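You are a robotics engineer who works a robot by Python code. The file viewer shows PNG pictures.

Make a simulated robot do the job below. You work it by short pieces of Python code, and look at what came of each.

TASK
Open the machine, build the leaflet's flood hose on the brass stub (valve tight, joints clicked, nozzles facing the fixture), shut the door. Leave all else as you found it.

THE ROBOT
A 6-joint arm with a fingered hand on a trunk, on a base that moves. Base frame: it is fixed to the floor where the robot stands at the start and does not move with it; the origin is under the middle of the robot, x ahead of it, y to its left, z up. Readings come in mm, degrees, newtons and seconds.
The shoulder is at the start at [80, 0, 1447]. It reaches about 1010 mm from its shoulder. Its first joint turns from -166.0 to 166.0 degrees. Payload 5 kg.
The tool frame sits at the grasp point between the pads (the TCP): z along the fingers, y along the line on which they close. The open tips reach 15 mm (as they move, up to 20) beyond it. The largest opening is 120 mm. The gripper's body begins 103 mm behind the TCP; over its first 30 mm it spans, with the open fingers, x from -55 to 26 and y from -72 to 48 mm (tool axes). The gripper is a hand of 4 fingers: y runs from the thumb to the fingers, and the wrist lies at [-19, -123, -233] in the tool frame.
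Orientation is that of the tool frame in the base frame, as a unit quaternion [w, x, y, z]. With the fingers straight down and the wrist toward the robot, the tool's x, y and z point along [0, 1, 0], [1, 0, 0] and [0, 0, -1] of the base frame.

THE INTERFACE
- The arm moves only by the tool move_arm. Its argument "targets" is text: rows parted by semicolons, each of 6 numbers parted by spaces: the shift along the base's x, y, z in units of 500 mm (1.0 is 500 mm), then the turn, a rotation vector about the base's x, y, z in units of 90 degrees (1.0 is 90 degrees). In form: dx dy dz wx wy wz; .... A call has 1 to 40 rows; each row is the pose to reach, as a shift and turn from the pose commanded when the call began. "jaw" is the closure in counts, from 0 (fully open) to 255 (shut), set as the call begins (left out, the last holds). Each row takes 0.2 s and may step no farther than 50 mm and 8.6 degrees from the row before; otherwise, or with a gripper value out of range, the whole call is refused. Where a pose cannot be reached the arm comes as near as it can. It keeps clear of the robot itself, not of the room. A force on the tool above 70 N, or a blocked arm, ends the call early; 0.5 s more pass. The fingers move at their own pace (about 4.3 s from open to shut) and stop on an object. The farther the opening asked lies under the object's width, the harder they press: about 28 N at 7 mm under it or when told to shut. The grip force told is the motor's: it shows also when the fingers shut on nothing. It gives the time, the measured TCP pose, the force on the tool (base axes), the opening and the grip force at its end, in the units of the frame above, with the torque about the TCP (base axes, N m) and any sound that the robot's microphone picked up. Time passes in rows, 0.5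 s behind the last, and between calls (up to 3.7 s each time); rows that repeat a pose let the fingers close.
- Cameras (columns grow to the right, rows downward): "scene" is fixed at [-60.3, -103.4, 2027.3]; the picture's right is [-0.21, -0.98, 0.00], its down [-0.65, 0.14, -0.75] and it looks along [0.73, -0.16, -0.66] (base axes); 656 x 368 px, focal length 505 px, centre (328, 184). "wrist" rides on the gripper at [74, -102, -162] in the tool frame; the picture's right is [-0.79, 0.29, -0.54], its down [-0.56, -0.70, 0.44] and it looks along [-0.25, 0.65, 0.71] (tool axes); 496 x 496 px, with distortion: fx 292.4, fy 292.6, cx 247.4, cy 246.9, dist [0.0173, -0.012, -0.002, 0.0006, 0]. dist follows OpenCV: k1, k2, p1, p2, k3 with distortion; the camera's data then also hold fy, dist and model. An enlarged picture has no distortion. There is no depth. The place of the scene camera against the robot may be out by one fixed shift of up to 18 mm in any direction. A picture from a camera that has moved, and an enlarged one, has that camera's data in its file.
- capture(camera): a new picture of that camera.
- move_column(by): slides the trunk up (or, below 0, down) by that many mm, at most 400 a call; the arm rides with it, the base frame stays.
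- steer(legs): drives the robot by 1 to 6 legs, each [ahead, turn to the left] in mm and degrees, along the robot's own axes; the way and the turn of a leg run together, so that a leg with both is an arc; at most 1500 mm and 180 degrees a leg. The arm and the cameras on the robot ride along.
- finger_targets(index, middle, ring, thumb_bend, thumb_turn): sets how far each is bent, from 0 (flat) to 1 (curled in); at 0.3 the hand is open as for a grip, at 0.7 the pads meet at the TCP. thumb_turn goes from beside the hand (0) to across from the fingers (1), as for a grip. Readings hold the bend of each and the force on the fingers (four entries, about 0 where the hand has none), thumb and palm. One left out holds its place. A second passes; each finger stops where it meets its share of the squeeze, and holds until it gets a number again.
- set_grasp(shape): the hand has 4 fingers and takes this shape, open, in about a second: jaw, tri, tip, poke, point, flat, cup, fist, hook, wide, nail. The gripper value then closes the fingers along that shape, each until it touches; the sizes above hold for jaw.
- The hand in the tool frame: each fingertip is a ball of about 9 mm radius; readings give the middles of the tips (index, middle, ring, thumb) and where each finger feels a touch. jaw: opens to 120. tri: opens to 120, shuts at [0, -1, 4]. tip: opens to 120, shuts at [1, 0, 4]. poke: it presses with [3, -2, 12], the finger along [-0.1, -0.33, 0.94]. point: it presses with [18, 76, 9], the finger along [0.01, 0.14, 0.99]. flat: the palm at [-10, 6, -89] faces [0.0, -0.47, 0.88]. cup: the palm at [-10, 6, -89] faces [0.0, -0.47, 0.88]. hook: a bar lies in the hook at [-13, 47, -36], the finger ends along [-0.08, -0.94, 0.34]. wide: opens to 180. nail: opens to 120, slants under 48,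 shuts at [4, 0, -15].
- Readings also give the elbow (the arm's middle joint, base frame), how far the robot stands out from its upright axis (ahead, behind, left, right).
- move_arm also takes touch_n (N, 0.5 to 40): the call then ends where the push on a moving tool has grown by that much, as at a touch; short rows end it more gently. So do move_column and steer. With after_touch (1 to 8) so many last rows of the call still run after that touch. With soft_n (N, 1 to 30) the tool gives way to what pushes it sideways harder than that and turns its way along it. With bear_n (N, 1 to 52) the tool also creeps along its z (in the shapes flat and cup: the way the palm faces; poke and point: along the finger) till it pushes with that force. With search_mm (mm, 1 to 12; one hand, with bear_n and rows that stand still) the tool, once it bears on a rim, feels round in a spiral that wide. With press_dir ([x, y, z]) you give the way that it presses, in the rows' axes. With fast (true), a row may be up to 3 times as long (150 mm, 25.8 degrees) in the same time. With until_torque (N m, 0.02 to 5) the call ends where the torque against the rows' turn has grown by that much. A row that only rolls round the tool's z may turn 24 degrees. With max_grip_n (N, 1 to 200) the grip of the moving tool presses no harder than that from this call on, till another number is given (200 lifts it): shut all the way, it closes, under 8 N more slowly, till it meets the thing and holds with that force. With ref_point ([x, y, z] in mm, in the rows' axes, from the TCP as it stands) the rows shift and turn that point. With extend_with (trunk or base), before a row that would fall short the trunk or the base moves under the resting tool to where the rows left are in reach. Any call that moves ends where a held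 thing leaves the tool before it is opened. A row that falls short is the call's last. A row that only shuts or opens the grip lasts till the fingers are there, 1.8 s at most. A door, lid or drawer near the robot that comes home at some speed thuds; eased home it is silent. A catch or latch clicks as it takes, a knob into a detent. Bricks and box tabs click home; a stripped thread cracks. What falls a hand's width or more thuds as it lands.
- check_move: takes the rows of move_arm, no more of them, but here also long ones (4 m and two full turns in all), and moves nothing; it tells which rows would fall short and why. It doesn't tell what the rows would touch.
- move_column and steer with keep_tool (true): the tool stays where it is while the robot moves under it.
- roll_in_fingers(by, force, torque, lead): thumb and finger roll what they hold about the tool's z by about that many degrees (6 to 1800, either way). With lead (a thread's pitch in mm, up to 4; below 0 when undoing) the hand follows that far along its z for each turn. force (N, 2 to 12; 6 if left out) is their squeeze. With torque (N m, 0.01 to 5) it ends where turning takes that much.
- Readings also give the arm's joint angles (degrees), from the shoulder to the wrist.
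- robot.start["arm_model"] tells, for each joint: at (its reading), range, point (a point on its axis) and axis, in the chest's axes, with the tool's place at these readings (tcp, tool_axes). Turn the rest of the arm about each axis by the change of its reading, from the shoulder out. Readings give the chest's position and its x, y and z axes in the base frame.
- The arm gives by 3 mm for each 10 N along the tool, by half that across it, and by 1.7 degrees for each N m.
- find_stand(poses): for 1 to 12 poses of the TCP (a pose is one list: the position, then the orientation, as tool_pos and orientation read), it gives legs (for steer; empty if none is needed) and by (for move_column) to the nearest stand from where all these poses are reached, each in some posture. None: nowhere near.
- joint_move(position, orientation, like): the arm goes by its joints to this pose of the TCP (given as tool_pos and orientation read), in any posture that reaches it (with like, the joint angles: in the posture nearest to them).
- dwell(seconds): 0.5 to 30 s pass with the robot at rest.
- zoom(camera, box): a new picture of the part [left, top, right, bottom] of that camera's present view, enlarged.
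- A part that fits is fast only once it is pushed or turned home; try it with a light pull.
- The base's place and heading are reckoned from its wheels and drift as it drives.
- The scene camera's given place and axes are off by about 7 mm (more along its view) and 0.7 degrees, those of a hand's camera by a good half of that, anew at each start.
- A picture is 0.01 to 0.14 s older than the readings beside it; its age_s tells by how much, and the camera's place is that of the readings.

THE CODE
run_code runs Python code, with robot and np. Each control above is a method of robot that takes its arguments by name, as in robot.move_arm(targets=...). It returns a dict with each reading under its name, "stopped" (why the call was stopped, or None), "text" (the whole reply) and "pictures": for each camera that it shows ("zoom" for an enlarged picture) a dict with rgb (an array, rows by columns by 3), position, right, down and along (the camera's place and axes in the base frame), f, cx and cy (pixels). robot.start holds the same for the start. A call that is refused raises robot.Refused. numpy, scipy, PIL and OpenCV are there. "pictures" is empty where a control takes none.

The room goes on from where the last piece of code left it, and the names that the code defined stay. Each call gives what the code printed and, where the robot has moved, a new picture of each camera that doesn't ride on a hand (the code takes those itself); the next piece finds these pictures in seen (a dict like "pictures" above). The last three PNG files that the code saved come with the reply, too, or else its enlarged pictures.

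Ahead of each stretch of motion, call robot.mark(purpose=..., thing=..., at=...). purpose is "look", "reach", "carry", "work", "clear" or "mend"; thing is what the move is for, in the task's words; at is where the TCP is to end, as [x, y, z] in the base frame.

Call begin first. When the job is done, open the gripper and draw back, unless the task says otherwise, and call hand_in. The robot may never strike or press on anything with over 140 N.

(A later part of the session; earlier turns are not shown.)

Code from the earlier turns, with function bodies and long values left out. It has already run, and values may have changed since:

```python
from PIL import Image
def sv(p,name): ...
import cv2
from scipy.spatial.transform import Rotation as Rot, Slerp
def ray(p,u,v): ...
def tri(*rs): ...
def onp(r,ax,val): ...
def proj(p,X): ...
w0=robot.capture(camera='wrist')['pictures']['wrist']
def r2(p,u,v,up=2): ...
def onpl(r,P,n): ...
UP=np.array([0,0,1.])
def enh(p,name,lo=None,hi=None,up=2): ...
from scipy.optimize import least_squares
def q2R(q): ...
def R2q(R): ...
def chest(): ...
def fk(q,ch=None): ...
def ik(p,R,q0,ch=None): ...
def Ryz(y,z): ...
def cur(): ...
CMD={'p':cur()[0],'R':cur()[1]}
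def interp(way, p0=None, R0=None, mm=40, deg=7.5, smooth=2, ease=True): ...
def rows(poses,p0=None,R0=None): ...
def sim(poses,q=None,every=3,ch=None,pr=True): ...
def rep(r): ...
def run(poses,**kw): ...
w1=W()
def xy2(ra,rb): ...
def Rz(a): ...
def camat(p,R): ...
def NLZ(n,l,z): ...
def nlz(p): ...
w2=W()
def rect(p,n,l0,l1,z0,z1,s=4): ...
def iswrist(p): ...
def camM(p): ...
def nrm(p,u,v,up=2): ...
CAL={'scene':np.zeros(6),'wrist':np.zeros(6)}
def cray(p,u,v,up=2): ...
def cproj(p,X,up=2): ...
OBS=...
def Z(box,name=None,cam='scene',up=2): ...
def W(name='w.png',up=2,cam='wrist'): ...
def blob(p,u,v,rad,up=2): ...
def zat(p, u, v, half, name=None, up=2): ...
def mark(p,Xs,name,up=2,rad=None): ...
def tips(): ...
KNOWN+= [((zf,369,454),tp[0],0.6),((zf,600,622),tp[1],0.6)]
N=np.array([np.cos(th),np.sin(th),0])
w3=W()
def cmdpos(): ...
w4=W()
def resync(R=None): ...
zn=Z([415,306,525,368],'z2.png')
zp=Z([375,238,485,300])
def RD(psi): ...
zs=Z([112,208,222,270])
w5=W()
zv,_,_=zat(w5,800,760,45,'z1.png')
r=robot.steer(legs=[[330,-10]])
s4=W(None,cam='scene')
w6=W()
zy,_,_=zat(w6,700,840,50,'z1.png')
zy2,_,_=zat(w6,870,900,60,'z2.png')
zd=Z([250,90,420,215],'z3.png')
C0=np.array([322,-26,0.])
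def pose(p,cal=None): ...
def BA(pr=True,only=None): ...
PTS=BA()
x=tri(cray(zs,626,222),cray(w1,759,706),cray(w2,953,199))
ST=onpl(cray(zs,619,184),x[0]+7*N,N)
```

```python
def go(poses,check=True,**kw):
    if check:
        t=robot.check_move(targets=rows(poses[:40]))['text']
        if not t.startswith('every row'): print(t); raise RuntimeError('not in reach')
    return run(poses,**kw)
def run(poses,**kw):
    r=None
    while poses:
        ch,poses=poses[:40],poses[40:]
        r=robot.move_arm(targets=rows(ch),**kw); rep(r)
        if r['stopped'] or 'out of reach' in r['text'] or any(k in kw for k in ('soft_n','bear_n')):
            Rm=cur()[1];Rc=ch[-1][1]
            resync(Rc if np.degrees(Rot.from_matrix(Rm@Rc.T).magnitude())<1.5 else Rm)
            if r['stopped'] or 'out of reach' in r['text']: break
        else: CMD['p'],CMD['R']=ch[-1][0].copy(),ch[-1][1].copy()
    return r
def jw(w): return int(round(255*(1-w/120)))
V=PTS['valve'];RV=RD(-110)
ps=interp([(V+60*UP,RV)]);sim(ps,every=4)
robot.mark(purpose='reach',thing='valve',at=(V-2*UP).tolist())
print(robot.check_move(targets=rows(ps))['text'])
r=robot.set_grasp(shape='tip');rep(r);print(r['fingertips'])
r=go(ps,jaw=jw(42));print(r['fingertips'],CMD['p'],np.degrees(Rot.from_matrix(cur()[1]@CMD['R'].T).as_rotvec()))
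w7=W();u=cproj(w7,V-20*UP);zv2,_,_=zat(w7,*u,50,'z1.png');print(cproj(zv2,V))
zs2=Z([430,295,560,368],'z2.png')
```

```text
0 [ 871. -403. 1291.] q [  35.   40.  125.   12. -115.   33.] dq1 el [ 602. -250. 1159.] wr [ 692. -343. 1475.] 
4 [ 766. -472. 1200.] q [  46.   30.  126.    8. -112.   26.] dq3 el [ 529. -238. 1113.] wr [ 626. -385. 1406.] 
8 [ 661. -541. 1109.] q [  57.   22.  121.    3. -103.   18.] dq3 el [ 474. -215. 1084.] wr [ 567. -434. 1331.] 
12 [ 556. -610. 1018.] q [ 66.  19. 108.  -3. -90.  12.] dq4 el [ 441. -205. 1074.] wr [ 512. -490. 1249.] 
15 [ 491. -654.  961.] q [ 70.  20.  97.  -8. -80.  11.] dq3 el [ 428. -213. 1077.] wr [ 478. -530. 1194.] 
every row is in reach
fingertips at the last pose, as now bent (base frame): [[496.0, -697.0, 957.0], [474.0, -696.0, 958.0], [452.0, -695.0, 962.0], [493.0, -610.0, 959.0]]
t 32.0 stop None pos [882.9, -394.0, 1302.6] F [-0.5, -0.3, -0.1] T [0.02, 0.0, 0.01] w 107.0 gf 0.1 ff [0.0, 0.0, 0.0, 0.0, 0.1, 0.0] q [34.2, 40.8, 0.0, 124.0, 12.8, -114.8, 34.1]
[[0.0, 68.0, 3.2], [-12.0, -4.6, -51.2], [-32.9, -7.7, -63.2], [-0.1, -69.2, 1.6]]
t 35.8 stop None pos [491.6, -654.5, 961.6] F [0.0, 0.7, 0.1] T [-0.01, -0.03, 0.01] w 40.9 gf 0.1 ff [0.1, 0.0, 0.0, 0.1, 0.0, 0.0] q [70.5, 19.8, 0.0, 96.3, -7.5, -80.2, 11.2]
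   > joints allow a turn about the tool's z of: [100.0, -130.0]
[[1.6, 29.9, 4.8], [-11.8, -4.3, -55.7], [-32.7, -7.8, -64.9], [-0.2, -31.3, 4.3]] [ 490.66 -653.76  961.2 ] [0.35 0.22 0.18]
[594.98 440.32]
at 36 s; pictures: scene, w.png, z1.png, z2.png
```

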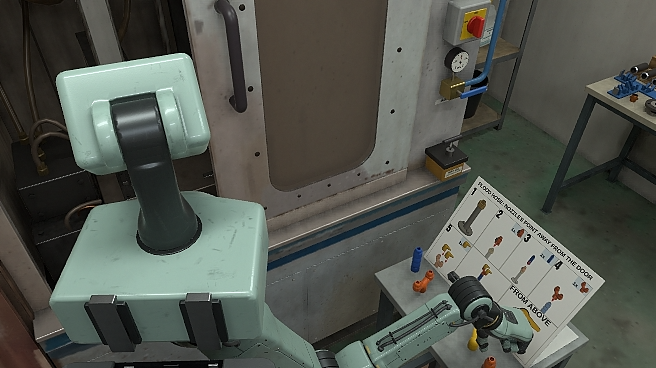

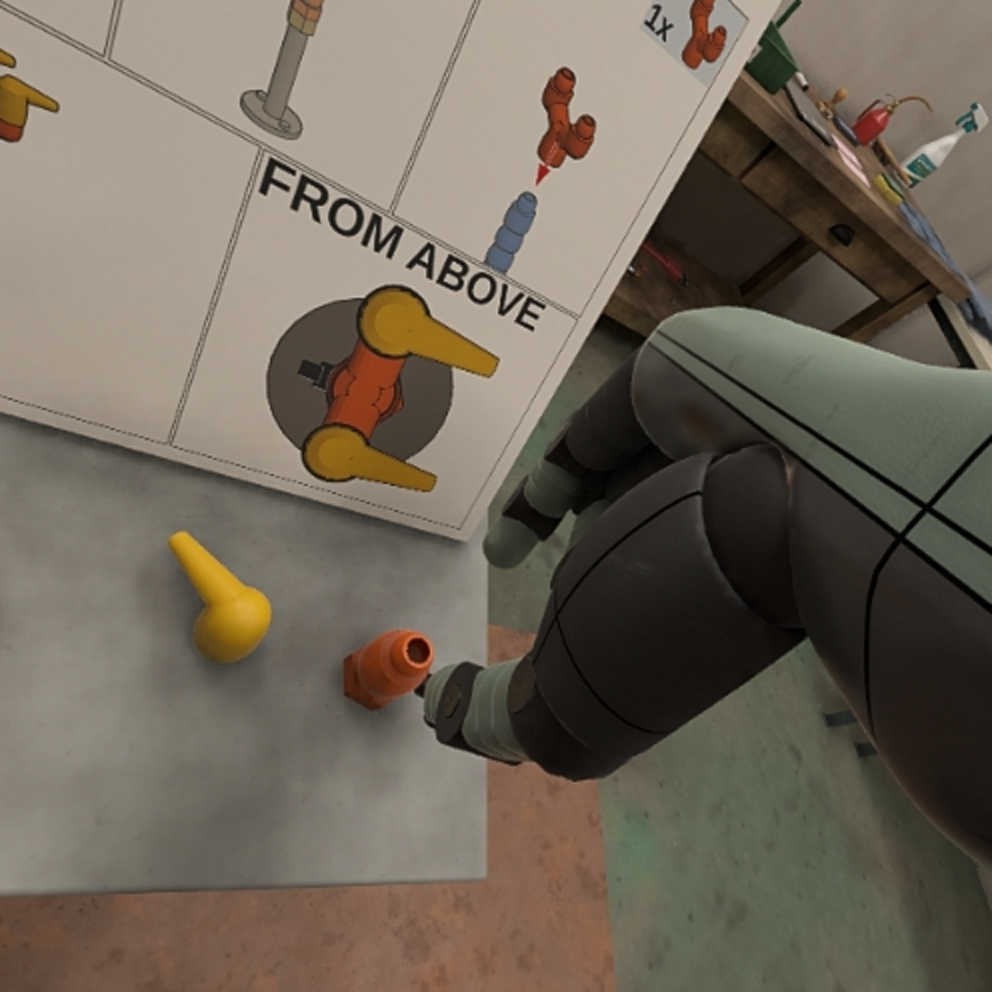

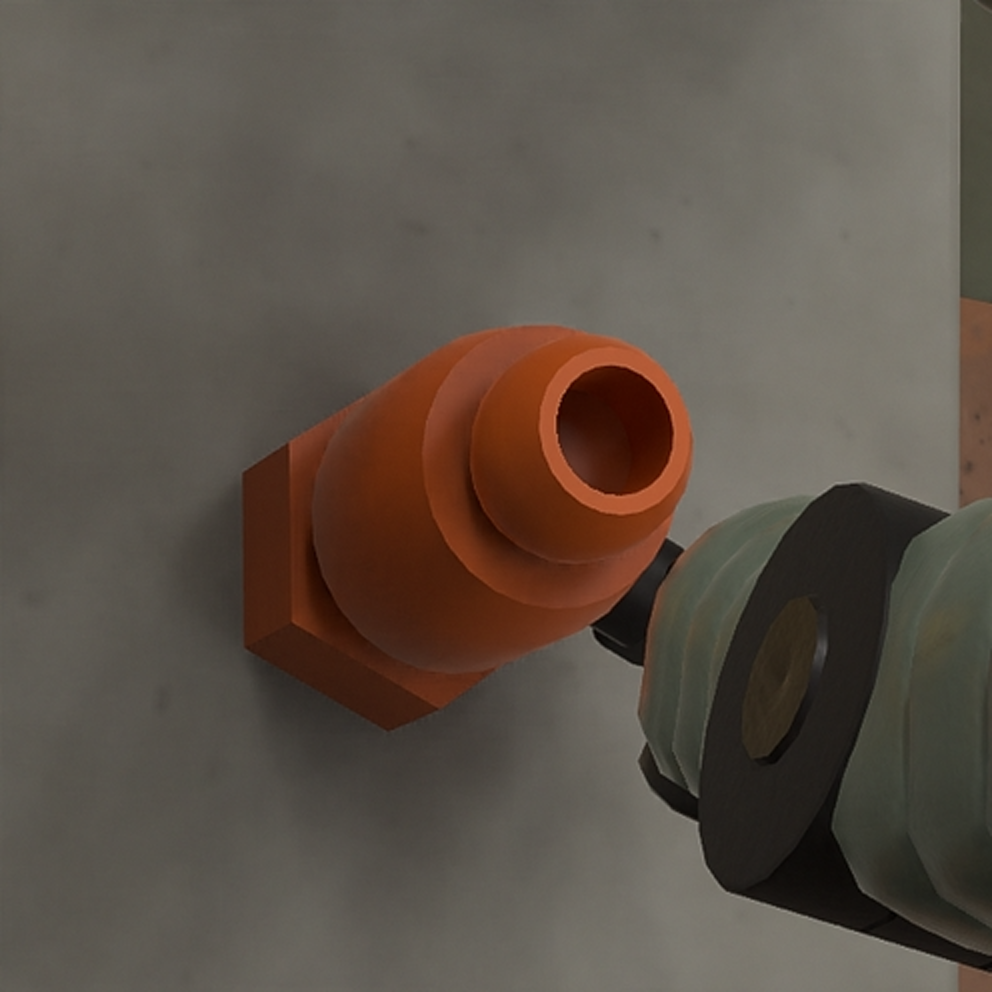

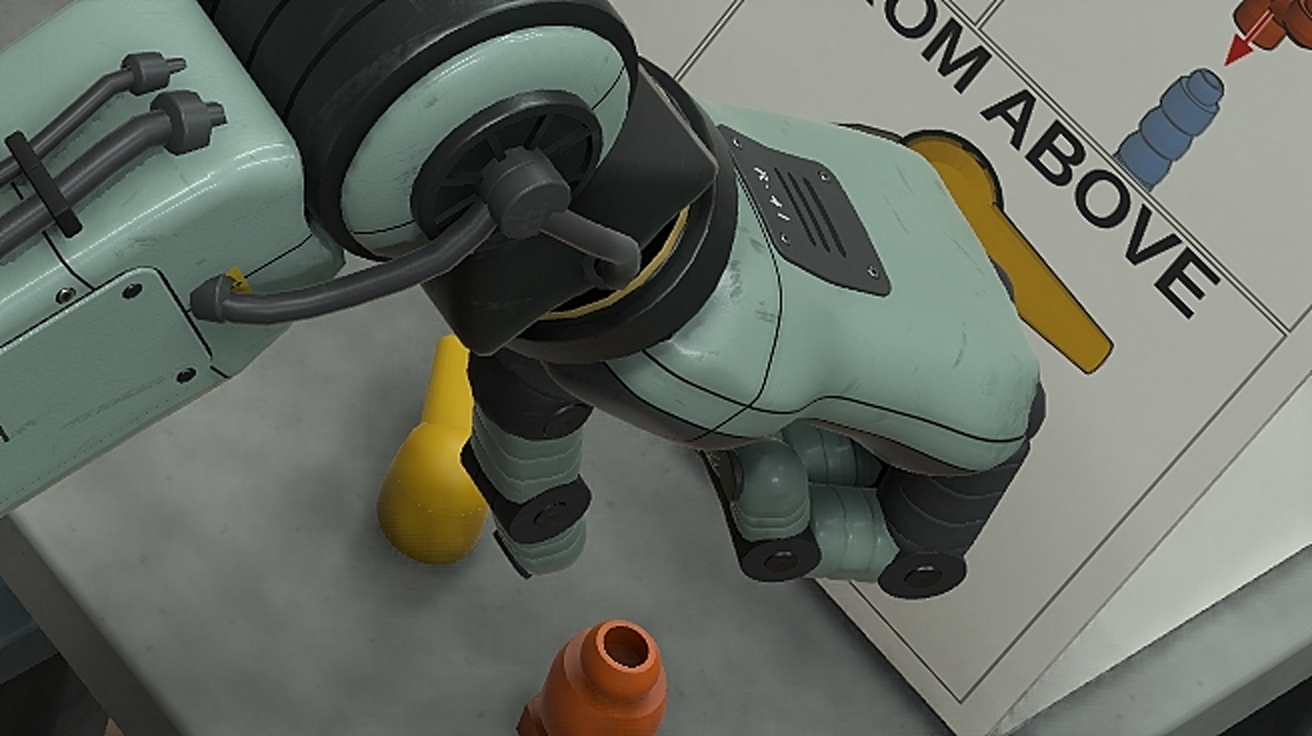

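```python
OBS['valve'].append((zv2,614.5,430))
zl,u,v=zat(w7,350,460,42);OBS['dot'].append(blob(zl,*cproj(zl,PTS['dot']),10));print(OBS['dot'][-1][1:],cproj(zl,PTS['dot']))
zn2,_,_=zat(w7,250,550,65,'z1.png')
OBS['dot'].pop();OBS['g2'].append((w7,171,443.5))
PTS=BA(only=['valve','dot','g2','y1','y2']);V=PTS['valve']
def hn(p,X):
    n=(X-pose(p)[0])*[1,1,0];return n/np.linalg.norm(n)
for zz in (850,852,854,856):
    c=[onp(cray(zv2,*uv),2,zz) for uv in [(243,473),(244,647),(388,731)]];print(zz,'hex centre',nlz(c[0]+c[2]-c[1]-V),np.linalg.norm(c[0]-c[1]),np.linalg.norm(c[2]-c[1]))
def circ(p,cs,name,up=2):
    im=cv2.resize(p['rgb'],None,fx=up,fy=up,interpolation=cv2.INTER_CUBIC)
    for c in cs:
        X,rad=c[:2];ax=c[2] if len(c)>2 else UP;a=np.cross(ax,[1,0,0.]);a/=np.linalg.norm(a);b=np.cross(ax,a)
        pts=np.array([cproj(p,X+rad*(np.cos(t)*a+np.sin(t)*b),up) for t in np.linspace(0,2*np.pi,50)])
        cv2.polylines(im,[(pts*16).astype(np.int32)],True,(0,255,255),1,cv2.LINE_AA,4)
    Image.fromarray(im).save(name)
print('ballc',nlz(onpl(cray(zv2,582,449),V,hn(zv2,V))-V),(V-zv2['position'])@zv2['along']/zv2['f']/2)
circ(zv2,[(V,5.2),(V-6*UP,9.5),(V-13*UP,12.5),(V-22*UP,14.5),(V-34*UP,14.5)],'z2.png')
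o,d=cray(zv,795,757)
for zz in (-10,-13,-16,-19): X=onp((o,d),2,V[2]+zz);print(zz,nlz(X-V),cproj(zv2,X),cproj(zn,X))
```

```text
(np.float64(501.6538461538462), np.float64(517.4102564102564)) [483.67 500.98]
valve [ 489.6 -654.7  902.4] [ 282.1 -767.3  902.4] [0.1, 0.3, 0.0]
dot [ 550.5 -737.8  880.9] [ 316.6 -864.4  880.9] [0.0, 0.1, 0.1]
y1 [ 772.4 -602.5  907.9] [ 567.9 -798.1  907.9] [0.2, 0.4]
y2 [ 743.4 -554.6  907.8] [ 553.9 -744.   907.8] [0.1, 0.1]
g2 [ 621.4 -705.3  862.7] [ 393.8 -853.5  862.7] [0.4, 0.5, 0.8]
{'scene': array([10.52, -7.79,  4.67,  0.53,  0.35, -0.52]), 'wrist': array([ 0.53,  1.37,  0.65, -0.29,  0.12,  0.33]), 'odo': array([-1.93,  0.09, -0.28])}
850 hex centre [ -0.89  -0.46 -52.38] 16.12443935408999 16.230631170110378
852 hex centre [ -0.12   0.06 -50.38] 16.00709564323992 16.11251466080941
854 hex centre [  0.65   0.58 -48.38] 15.889751932389753 15.994398151508506
856 hex centre [  1.42   1.1  -46.38] 15.772408221539687 15.876281642207584
ballc [-0.07  0.11 -6.38] 0.08461214461860633
-10 [-16.41  12.55 -10.  ] [723.02 629.67] [915.27 746.41]
-13 [-17.4   10.28 -13.  ] [718.11 611.34] [923.72 752.97]
-16 [-18.4    8.02 -16.  ] [713.34 593.55] [932.14 759.51]
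-19 [-19.39   5.75 -19.  ] [708.71 576.26] [940.53 766.03]
at 36 s; pictures: z1.png, z2.png
```

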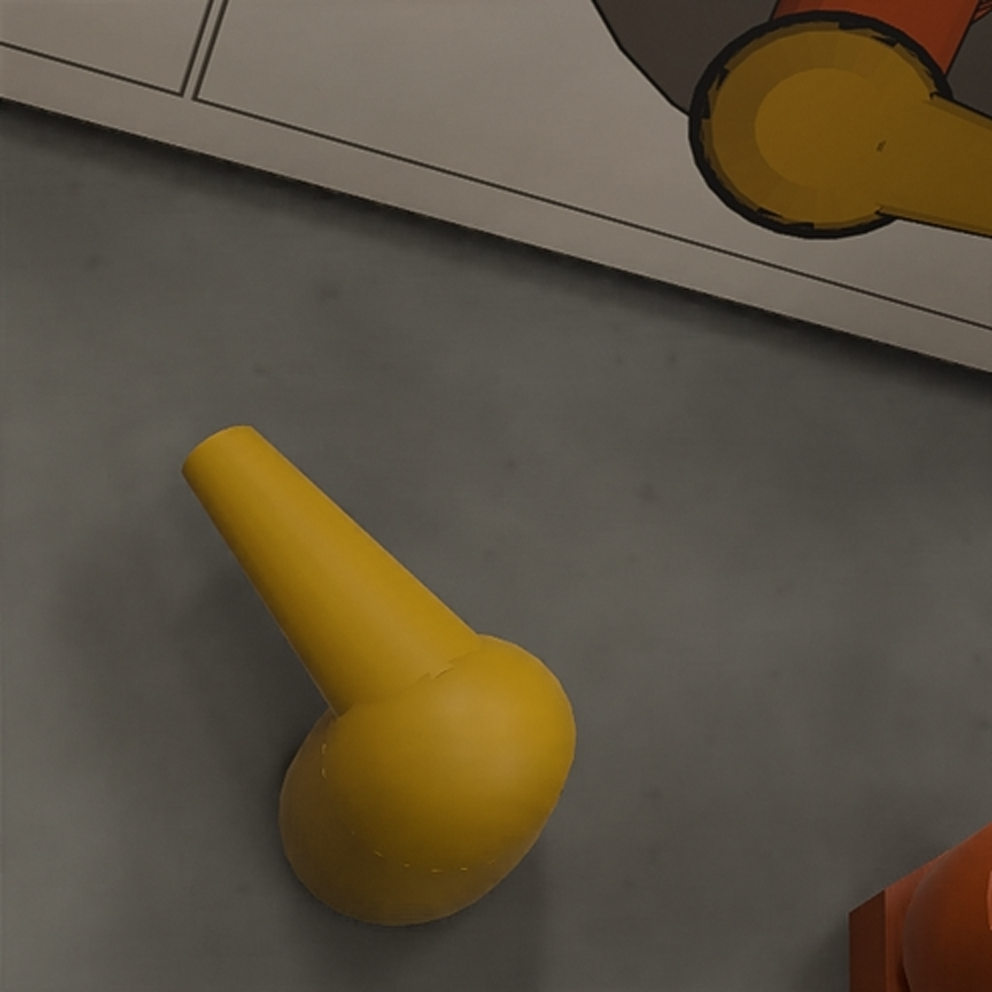

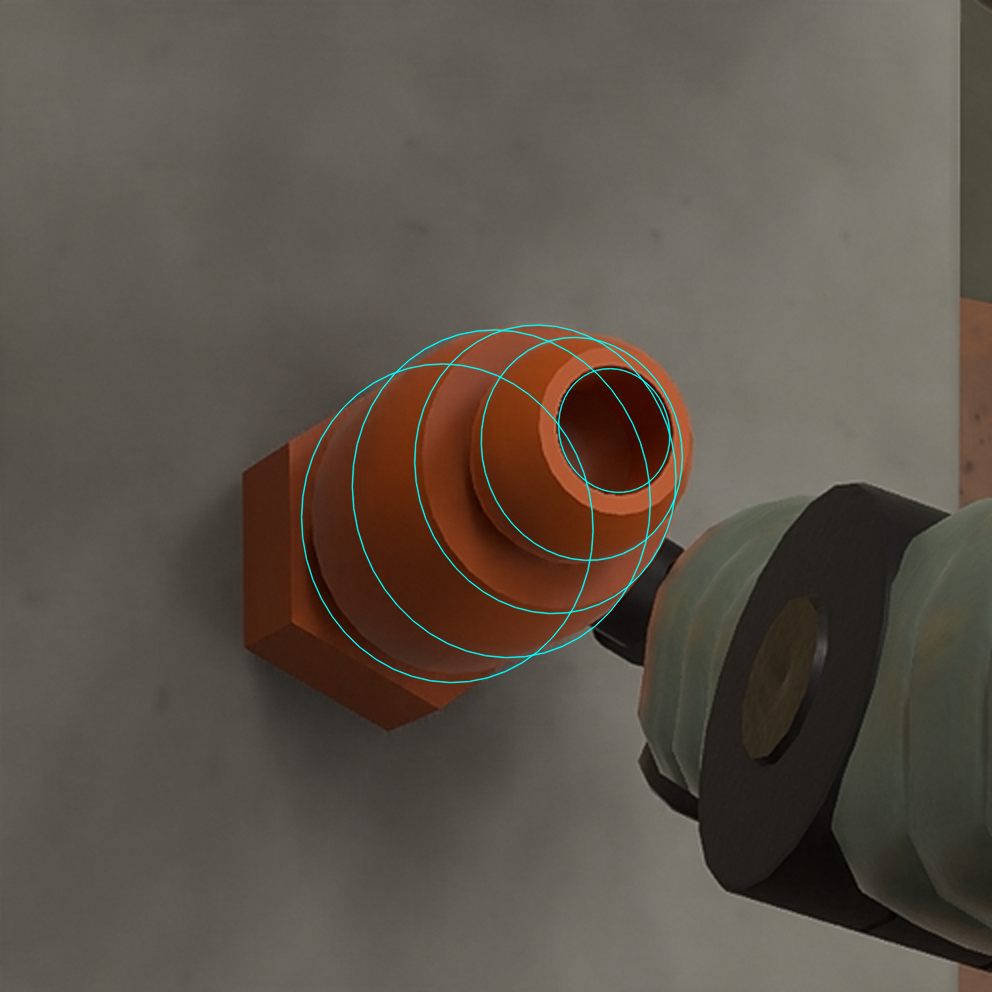

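```python
OBS['g2'][-1]=(zn2,188,97);OBS['dot'].append((zn2,881,146));PTS=BA(only=['valve','dot','g2']);V=PTS['valve']
G=V-2.2*UP-RV@np.array([0.7,-0.6,0])-0.5*(cur()[0]-CMD['p'])
r=go(interp([(G,RV)],mm=16),jaw=jw(30));print(cur()[0]-G,RV.T@(V-cur()[0]),r['fingertips'])
w8=W(None);zv3,_,_=zat(w8,*cproj(w8,V-10*UP),60,'z1.png');print(cproj(zv3,V))
```

```text
valve [ 489.8 -654.5  902.7] [ 282.2 -767.2  902.7] [0.0, 0.2, 0.0]
dot [ 550.3 -737.4  882. ] [ 316.5 -863.9  882. ] [0.1, 0.4, 0.4, 0.2]
g2 [ 621.5 -704.7  863. ] [ 394.1 -853.   863. ] [0.2, 0.3, 0.2]
{'scene': array([11.08, -7.88,  4.94,  0.52,  0.33, -0.52]), 'wrist': array([ 0.43,  1.27,  0.67, -0.31,  0.14,  0.33]), 'odo': array([-1.68, -0.06, -0.28])}
t 37.2 stop None pos [488.4, -654.7, 902.3] F [0.5, 0.0, 0.4] T [0.01, 0.03, 0.01] w 26.4 gf 0.2 ff [0.0, 0.0, 0.0, 0.1, 0.1, 0.1] q [70.8, 17.5, 0.0, 89.3, -7.7, -70.8, 12.1]
   > joints allow a turn about the tool's z of: [110.0, -110.0]
[-0.17 -0.01  1.96] [ 1.35 -0.27 -0.45] [[1.6, 23.8, 4.7], [-10.8, -4.2, -55.9], [-32.7, -7.8, -64.9], [0.2, -24.7, 3.6]]
[558.14 459.58]
at 37 s; pictures: scene, z1.png
```

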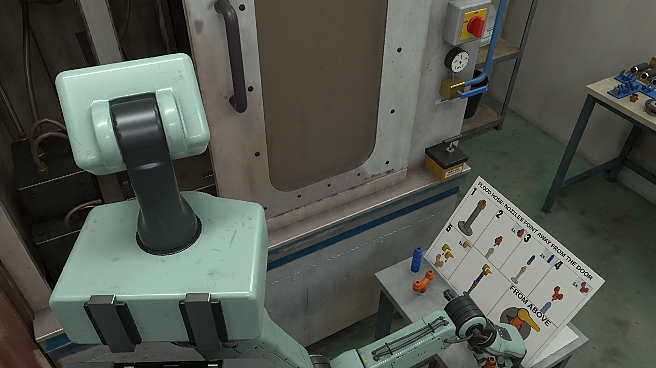

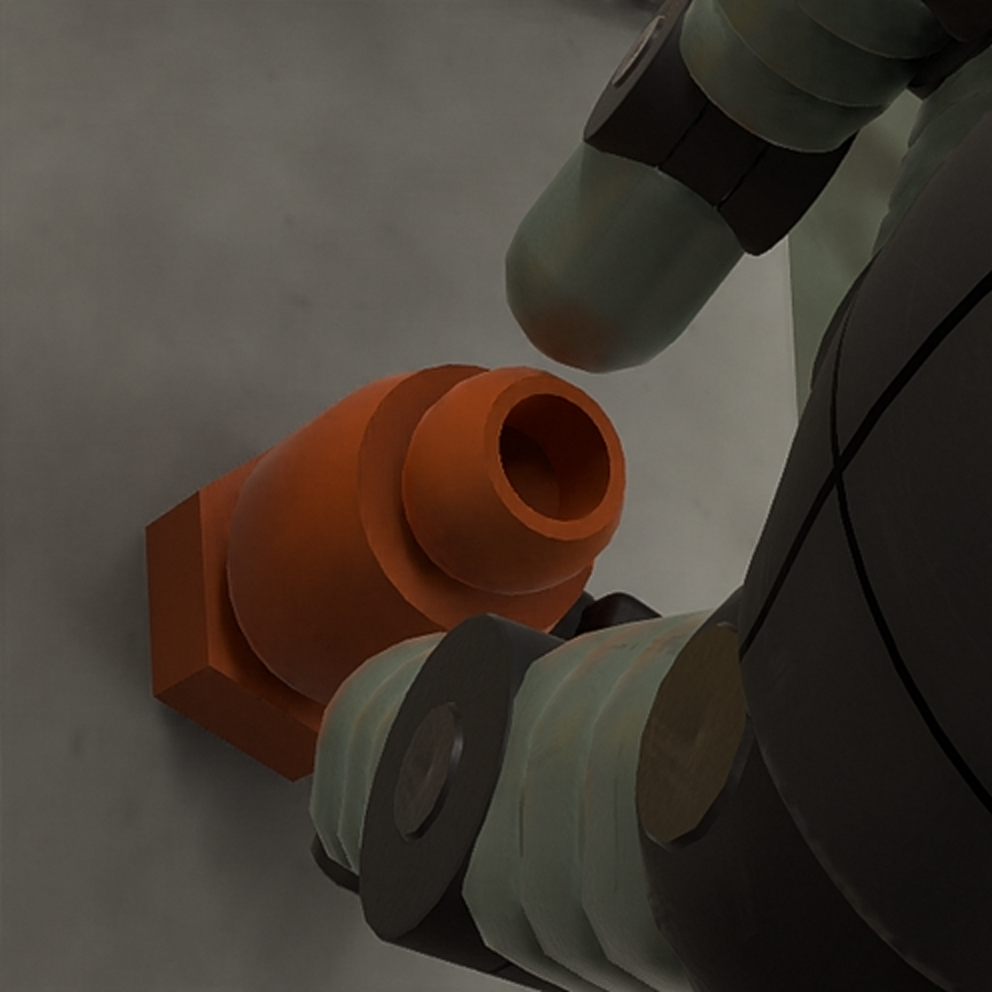

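```python
OBS['valve'].append((zv3,555,457))
G2=G-1.8*UP+0.3*RV[:,0]
r=go([(G2,RV)]*5,jaw=255,max_grip_n=14);print(RV.T@(V-cur()[0]),r['fingertips'])
zv4,_,_=zat(w8,*cproj(w8,V-10*UP),60,'z1.png');print(cproj(zv4,V));P_grasp=cur()
```

```text
t 38.7 stop None pos [488.0, -654.3, 899.8] F [-1.2, 0.6, 0.5] T [-0.01, 0.0, 0.01] w 13.5 gf 14.5 ff [12.5, 0.0, 0.1, 0.1, 12.0, 0.0] q [70.8, 17.5, 0.0, 89.0, -7.7, -70.5, 12.1]
   > mean force: [-0.02, 0.0, 0.22]
   > touch: [[1.3, 10.2, 6.4], -, -, [1.9, -7.8, 4.6]]
   > joints allow a turn about the tool's z of: [110.0, -110.0]
[ 1.78  0.1  -2.95] [[1.6, 15.9, 5.2], [-10.6, -3.9, -64.4], [-32.7, -8.7, -71.7], [0.4, -16.0, 2.3]]
[560.75 454.95]
at 39 s; pictures: scene, z1.png
```

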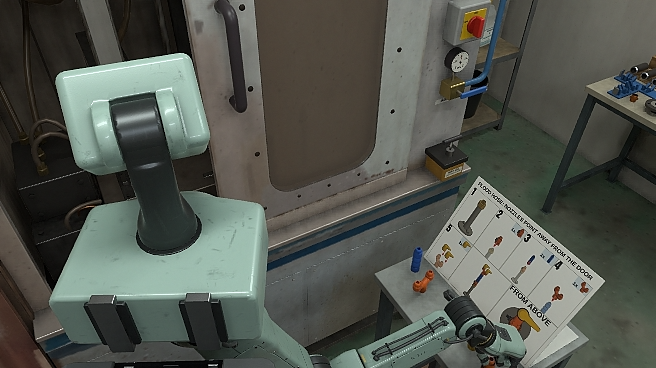

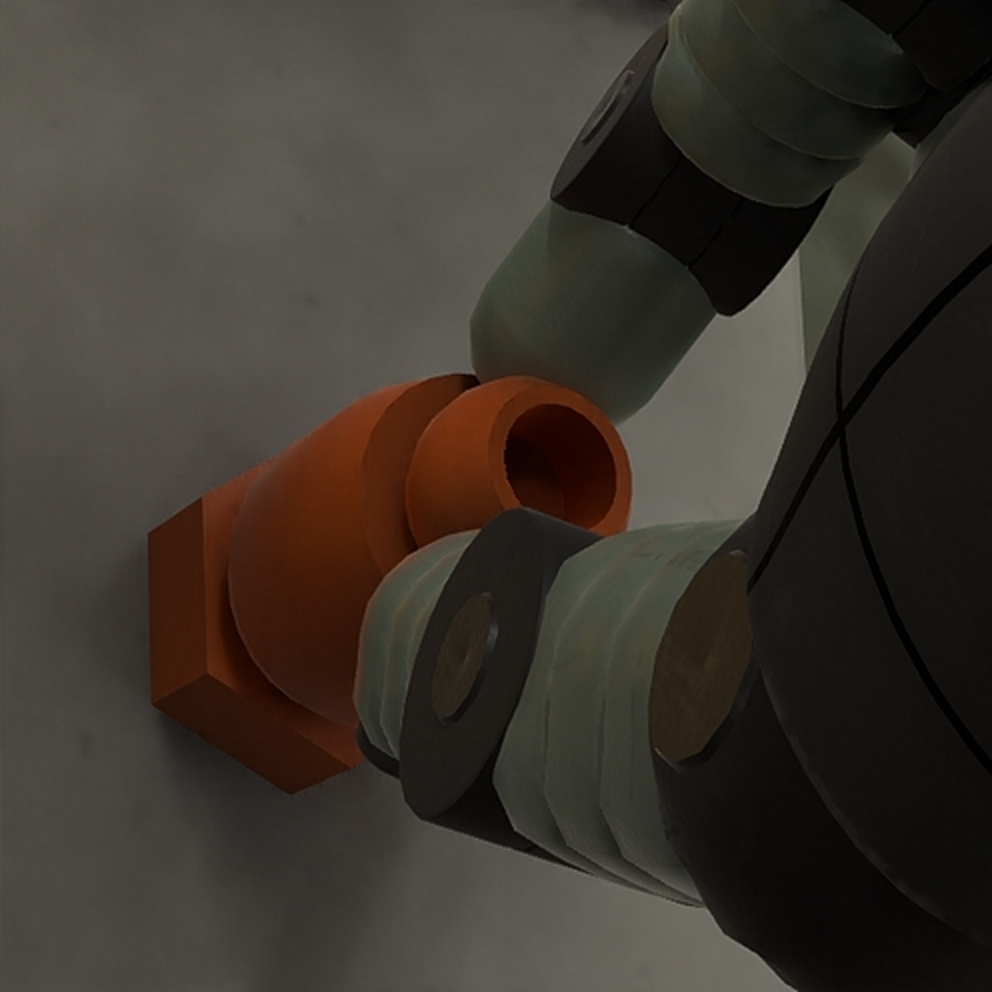

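```python
RS=RD(-30)
robot.mark(purpose='carry',thing='valve',at=(ST+47*UP).tolist())
ps=interp([(G2+60*UP,RV),(NLZ(470,-630,1040),RD(-80)),(NLZ(700,-440,1075),RD(-50)),(NLZ(830,-250,1080),RS)]);sim(ps,every=4)
r=go(ps);print(r['fingertips'])
w9=W();zs9,_,_=zat(w9,*cproj(w9,ST),42,'z1.png');print(cproj(zs9,ST))
zh=Z([175,250,295,370],'z2.png',cam='wrist')
```

```text
0 [ 490. -653.  924.] q [ 71.  18.  93.  -8. -75.  12.] dq4 el [ 426. -202. 1072.] wr [ 478. -529. 1157.] 
4 [ 557. -565.  998.] q [ 64.  13. 114.  -3. -90.   4.] dq5 el [ 435. -164. 1059.] wr [ 515. -448. 1231.] 
8 [ 648. -443. 1043.] q [  50.    8.  130.    0. -101.   -0.] dq4 el [ 445. -122. 1049.] wr [ 570. -346. 1276.] 
12 [ 736. -311. 1062.] q [  30.    5.  139.   -3. -107.    2.] dq6 el [ 457.  -89. 1045.] wr [ 635. -240. 1295.] 
16 [ 812. -173. 1076.] q [   6.    7.  139.   -8. -110.    7.] dq6 el [ 483.  -66. 1048.] wr [ 695. -130. 1309.] 
20 [ 858.  -28. 1079.] q [ -15.   10.  135.  -12. -110.   12.] dq4 el [ 511.  -32. 1054.] wr [ 735.  -15. 1312.] 
21 [ 867.   -2. 1080.] q [ -18.   12.  134.  -14. -110.   13.] dq4 el [ 519.  -24. 1056.] wr [ 743.    7. 1313.] 
t 39.7 stop stopped in row 3: the held thing left the tool; the commanded pose is now the measured one pos [510.5, -627.3, 965.7] F [0.9, 0.1, 0.1] T [-0.01, 0.02, 0.01] w 1.2 gf 0.0 ff [0.1, 0.1, 0.1, 0.0, 0.1, 0.0] q [68.5, 16.7, 0.0, 101.8, -6.6, -81.7, 9.5]
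   > joints allow a turn about the tool's z of: [80.0, -150.0]
   > stopped in row 3: the held thing left the tool; the commanded pose is now the measured one
[[1.7, 10.5, 4.3], [-11.1, -4.5, -55.7], [-33.6, -9.1, -66.4], [-0.1, -10.1, 3.9]]
[2802.41  460.49]
at 40 s; pictures: scene, w.png, z1.png, z2.png
```

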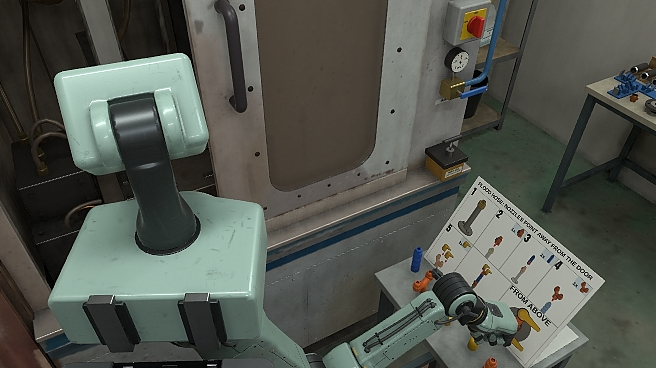

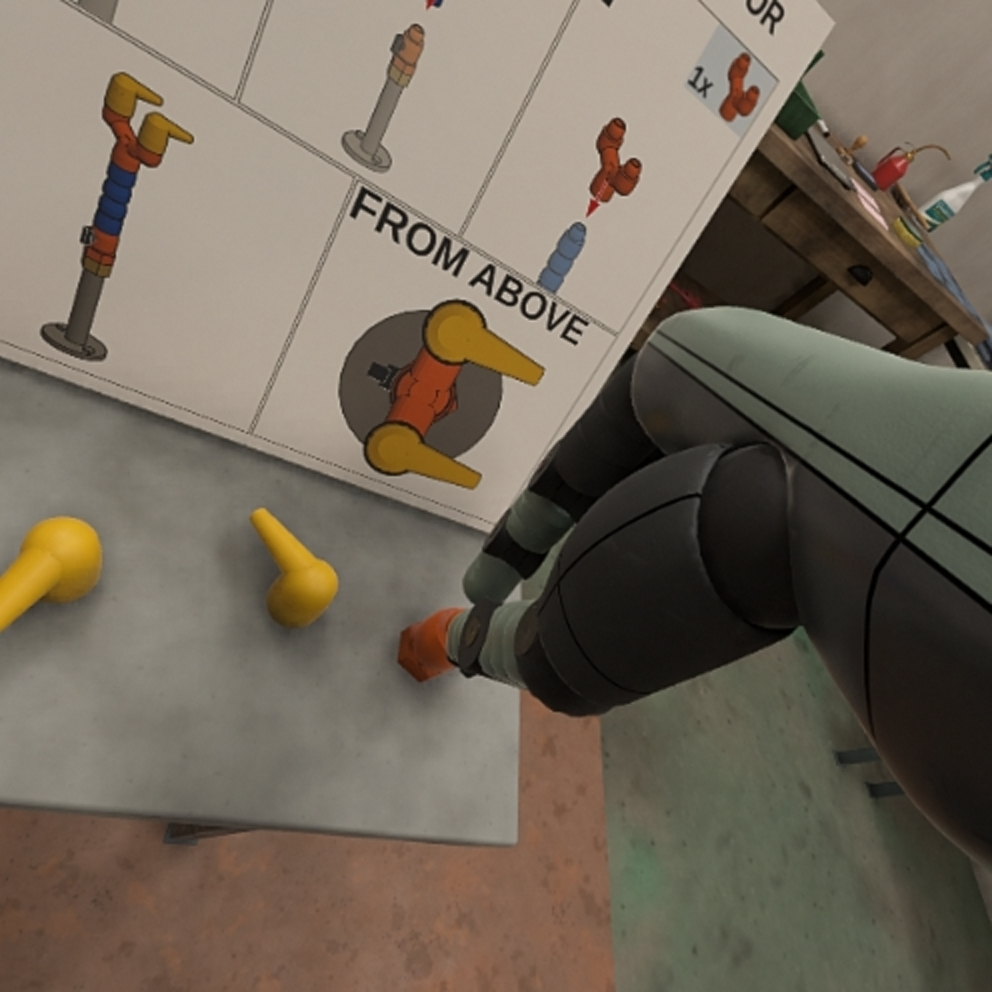

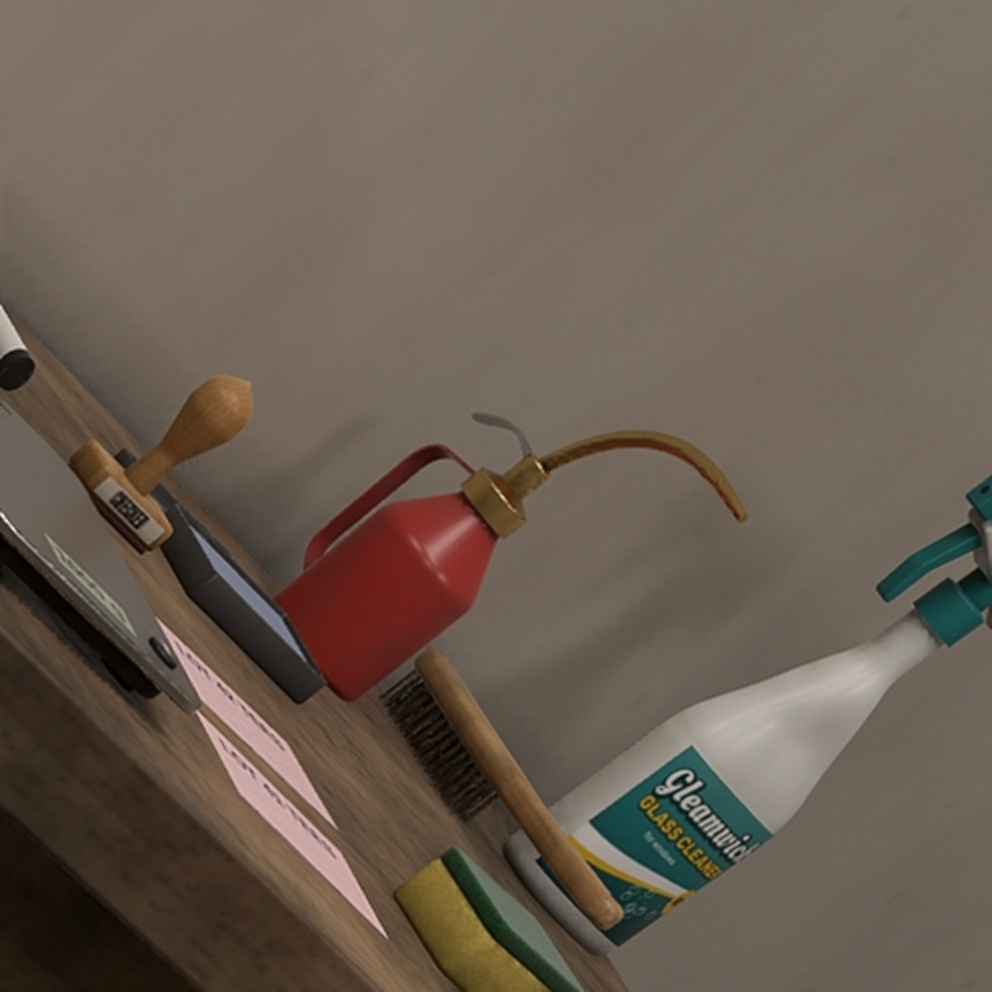

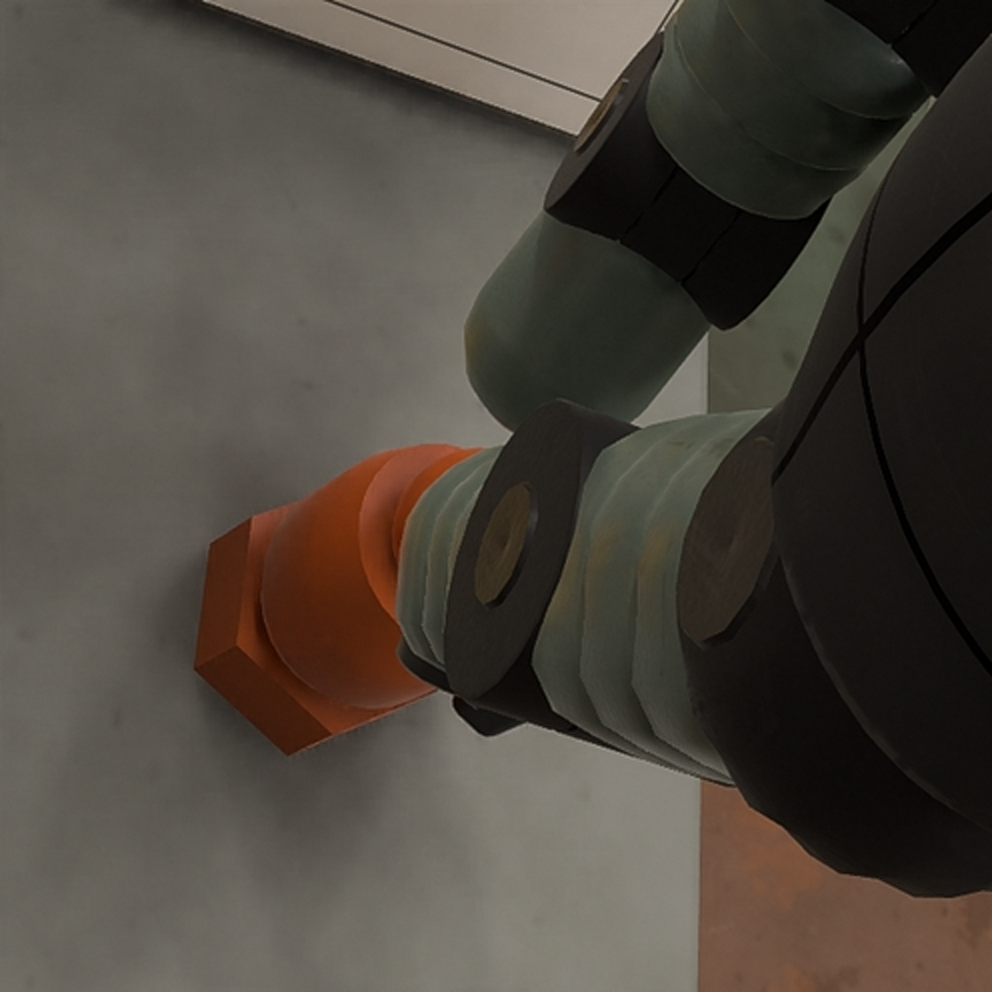

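```python
zn3=Z([415,306,525,368],'z1.png')
zn9,_,_=zat(w9,170,560,95)
robot.mark(purpose='mend',thing='valve',at=(V-24*UP).tolist())
r=robot.set_grasp(shape='tri');rep(r);print(r['fingertips'])
resync(cur()[1])
r=go(interp([(V+30*UP,RV)],mm=6),jaw=jw(44),max_grip_n=200);print(r['fingertips'])
w10=W();zv5,_,_=zat(w10,*cproj(w10,V-10*UP),60,'z2.png');print(cproj(zv5,V),cproj(zn3,V))
```

```text
t 40.6 stop None pos [510.5, -627.5, 965.4] F [-0.5, 0.2, -0.2] T [0.02, 0.01, 0.0] w 112.5 gf 0.1 ff [0.1, 0.1, 0.1, 0.1, 0.0, 0.1] q [68.5, 16.7, 0.0, 101.8, -6.6, -81.7, 9.5]
[[10.9, 65.8, 5.3], [-11.9, 64.4, 4.0], [-32.8, -9.3, -64.4], [0.0, -68.0, 3.2]]
t 43.1 stop None pos [488.3, -652.6, 931.3] F [0.1, 0.5, -0.7] T [0.02, -0.01, -0.02] w 43.8 gf 0.1 ff [0.1, 0.0, 0.0, 0.0, 0.0, 0.1] q [70.7, 18.0, 0.0, 93.7, -7.7, -75.2, 11.6]
   > joints allow a turn about the tool's z of: [120.0, -120.0]
[[10.2, 30.6, 5.4], [-11.8, 29.8, 5.0], [-32.9, -8.7, -64.7], [-0.1, -31.9, 3.0]]
[547.1  467.49] [917.22 628.78]
at 43 s; pictures: scene, z1.png, w.png, z2.png
```

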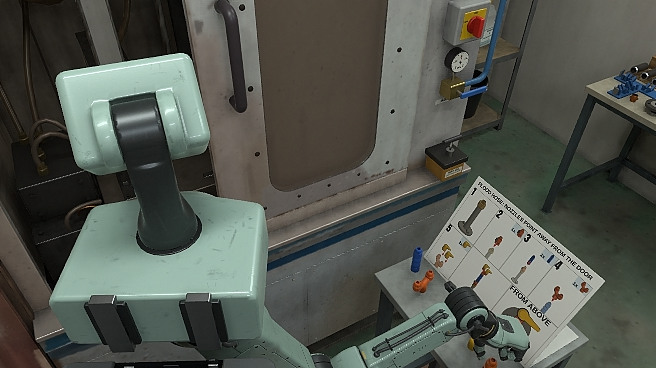

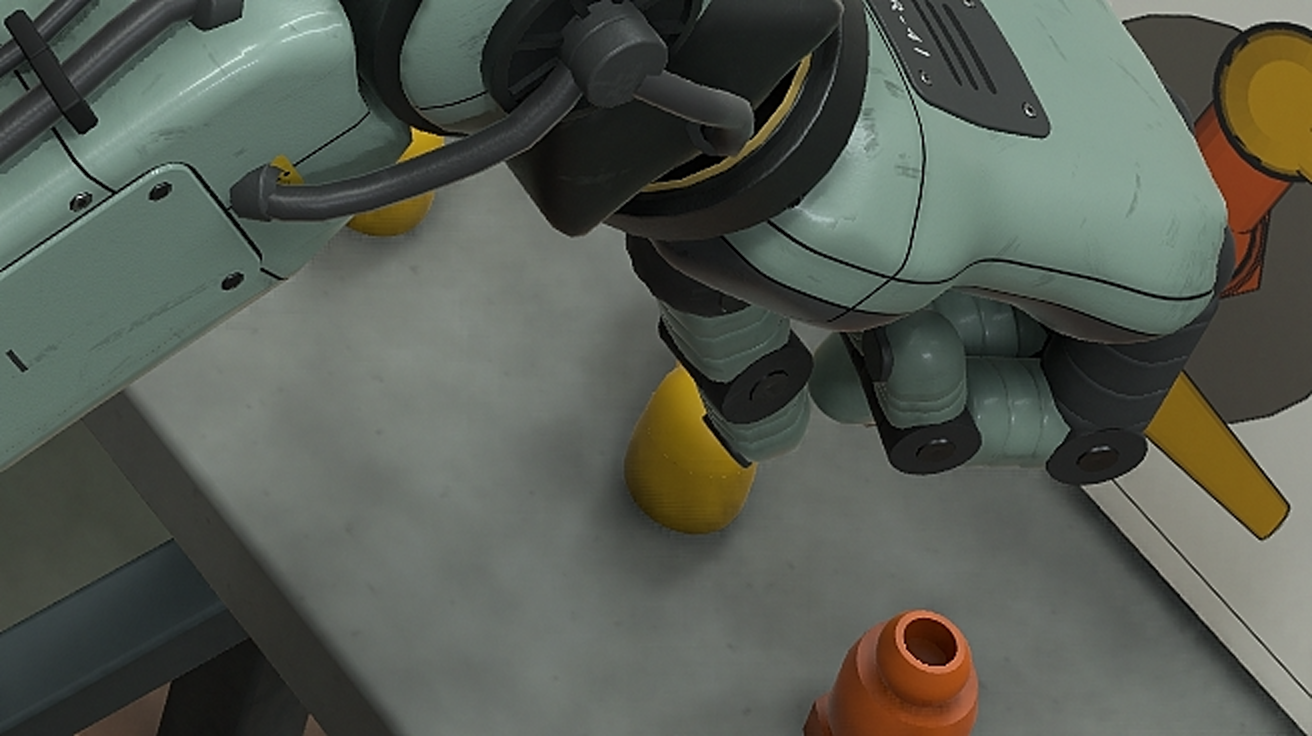

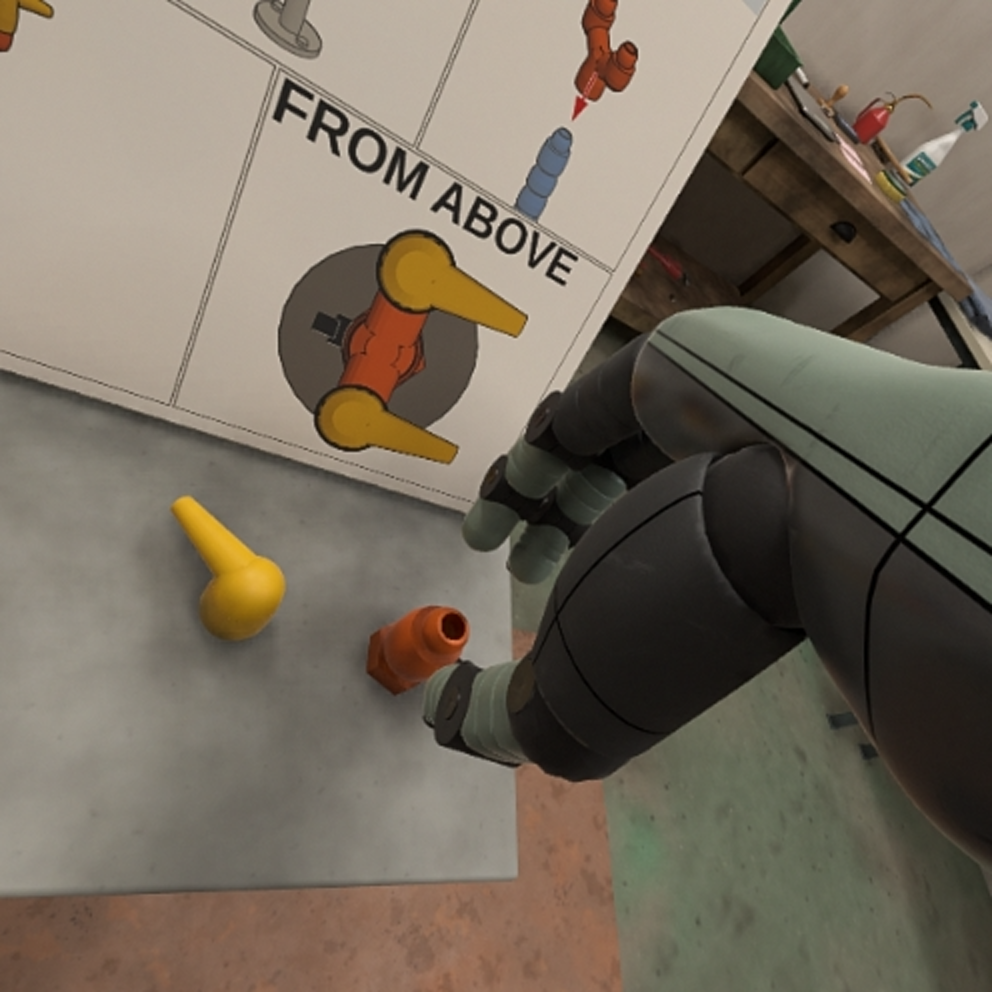

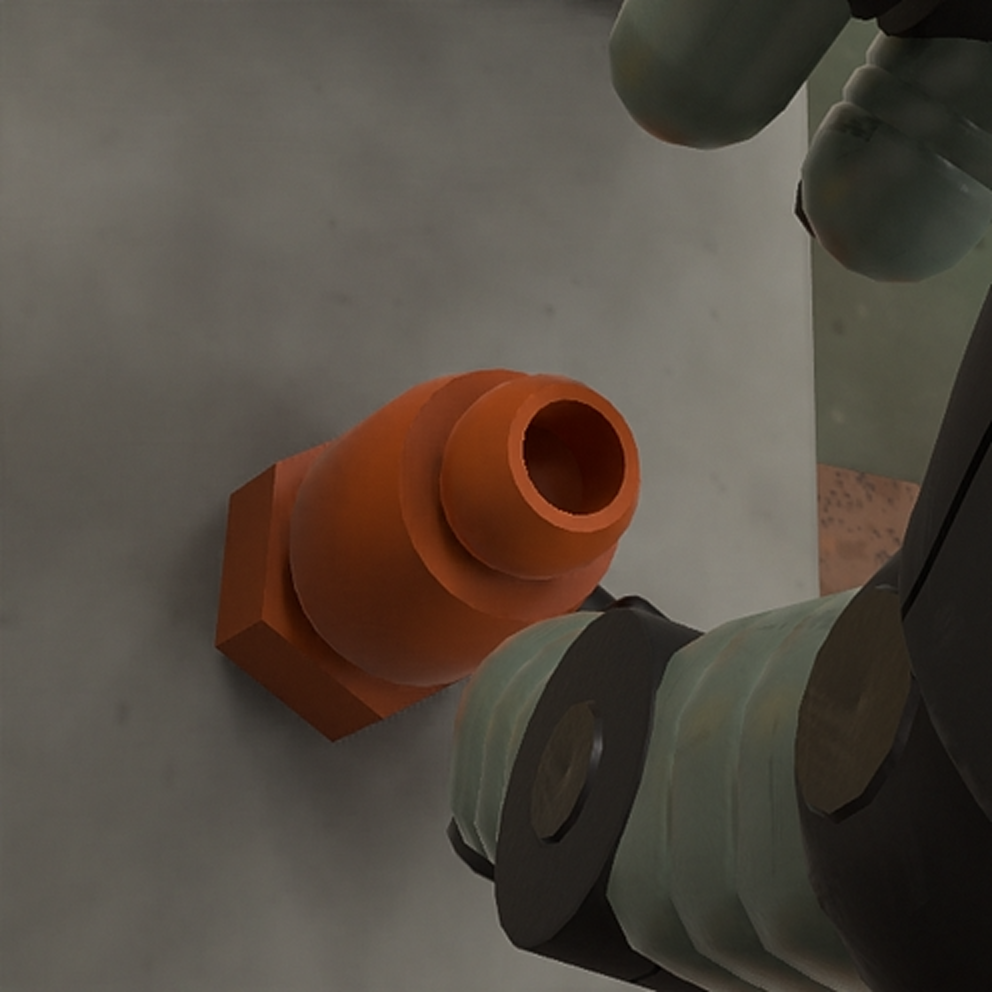

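```python
OBS['valve2']=[(zn3,930,640),(zv5,574,457)];PTS=BA(only=['valve','valve2']);V=PTS['valve2']
G=V-24.5*UP-RV@np.array([-0.6,1.0,0])
r=go(interp([(G+25*UP,RV),(G,RV)],mm=14,smooth=0),jaw=jw(38))
r=go([(G,RV)]*5,jaw=255);print(RV.T@(V-cur()[0]),r['fingertips'])
zh1=Z([175,250,295,370],'z2.png',cam='wrist');P_grasp=cur();print(cproj(zh1,V))
```

```text
valve [ 489.8 -654.7  902.4] [ 282.2 -767.4  902.4] [0.2, 0.2, 0.2, 0.1]
valve2 [ 487.3 -656.9  902.1] [ 279.2 -768.8  902.1] [0.3, 0.2]
{'scene': array([11.77, -7.8 ,  4.8 ,  0.52,  0.3 , -0.52]), 'wrist': array([ 0.46,  1.34,  0.64, -0.29,  0.13,  0.34]), 'odo': array([-2.03, -0.22, -0.26])}
t 44.5 stop None pos [488.2, -654.1, 878.2] F [0.7, -0.2, -0.2] T [-0.03, 0.01, 0.03] w 40.2 gf 0.1 ff [0.1, 0.0, 0.1, 0.1, 0.0, 0.0] q [70.8, 16.7, 0.0, 86.2, -8.0, -66.6, 12.7]
   > joints allow a turn about the tool's z of: [100.0, -110.0]
t 46.9 stop None pos [488.2, -654.0, 878.6] F [0.7, 0.0, -0.2] T [-0.02, -0.05, -0.01] w 19.0 gf 20.0 ff [7.7, 8.1, 0.0, 0.0, 16.7, 0.0] q [70.8, 16.7, 0.0, 86.3, -8.0, -66.5, 12.7]
   > mean force: [0.08, -0.07, 0.32]
   > touch: [[8.1, 10.6, 5.2], [-8.2, 11.0, 4.0], -, [0.1, -12.9, 3.6]]
   > joints allow a turn about the tool's z of: [100.0, -110.0]
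[ -0.75   2.96 -23.46] [[10.8, 15.4, 3.8], [-12.2, 15.5, 4.5], [-33.4, -5.8, -76.9], [1.0, -20.2, 2.7]]
[760.29 324.79]
at 47 s; pictures: scene, z2.png
```

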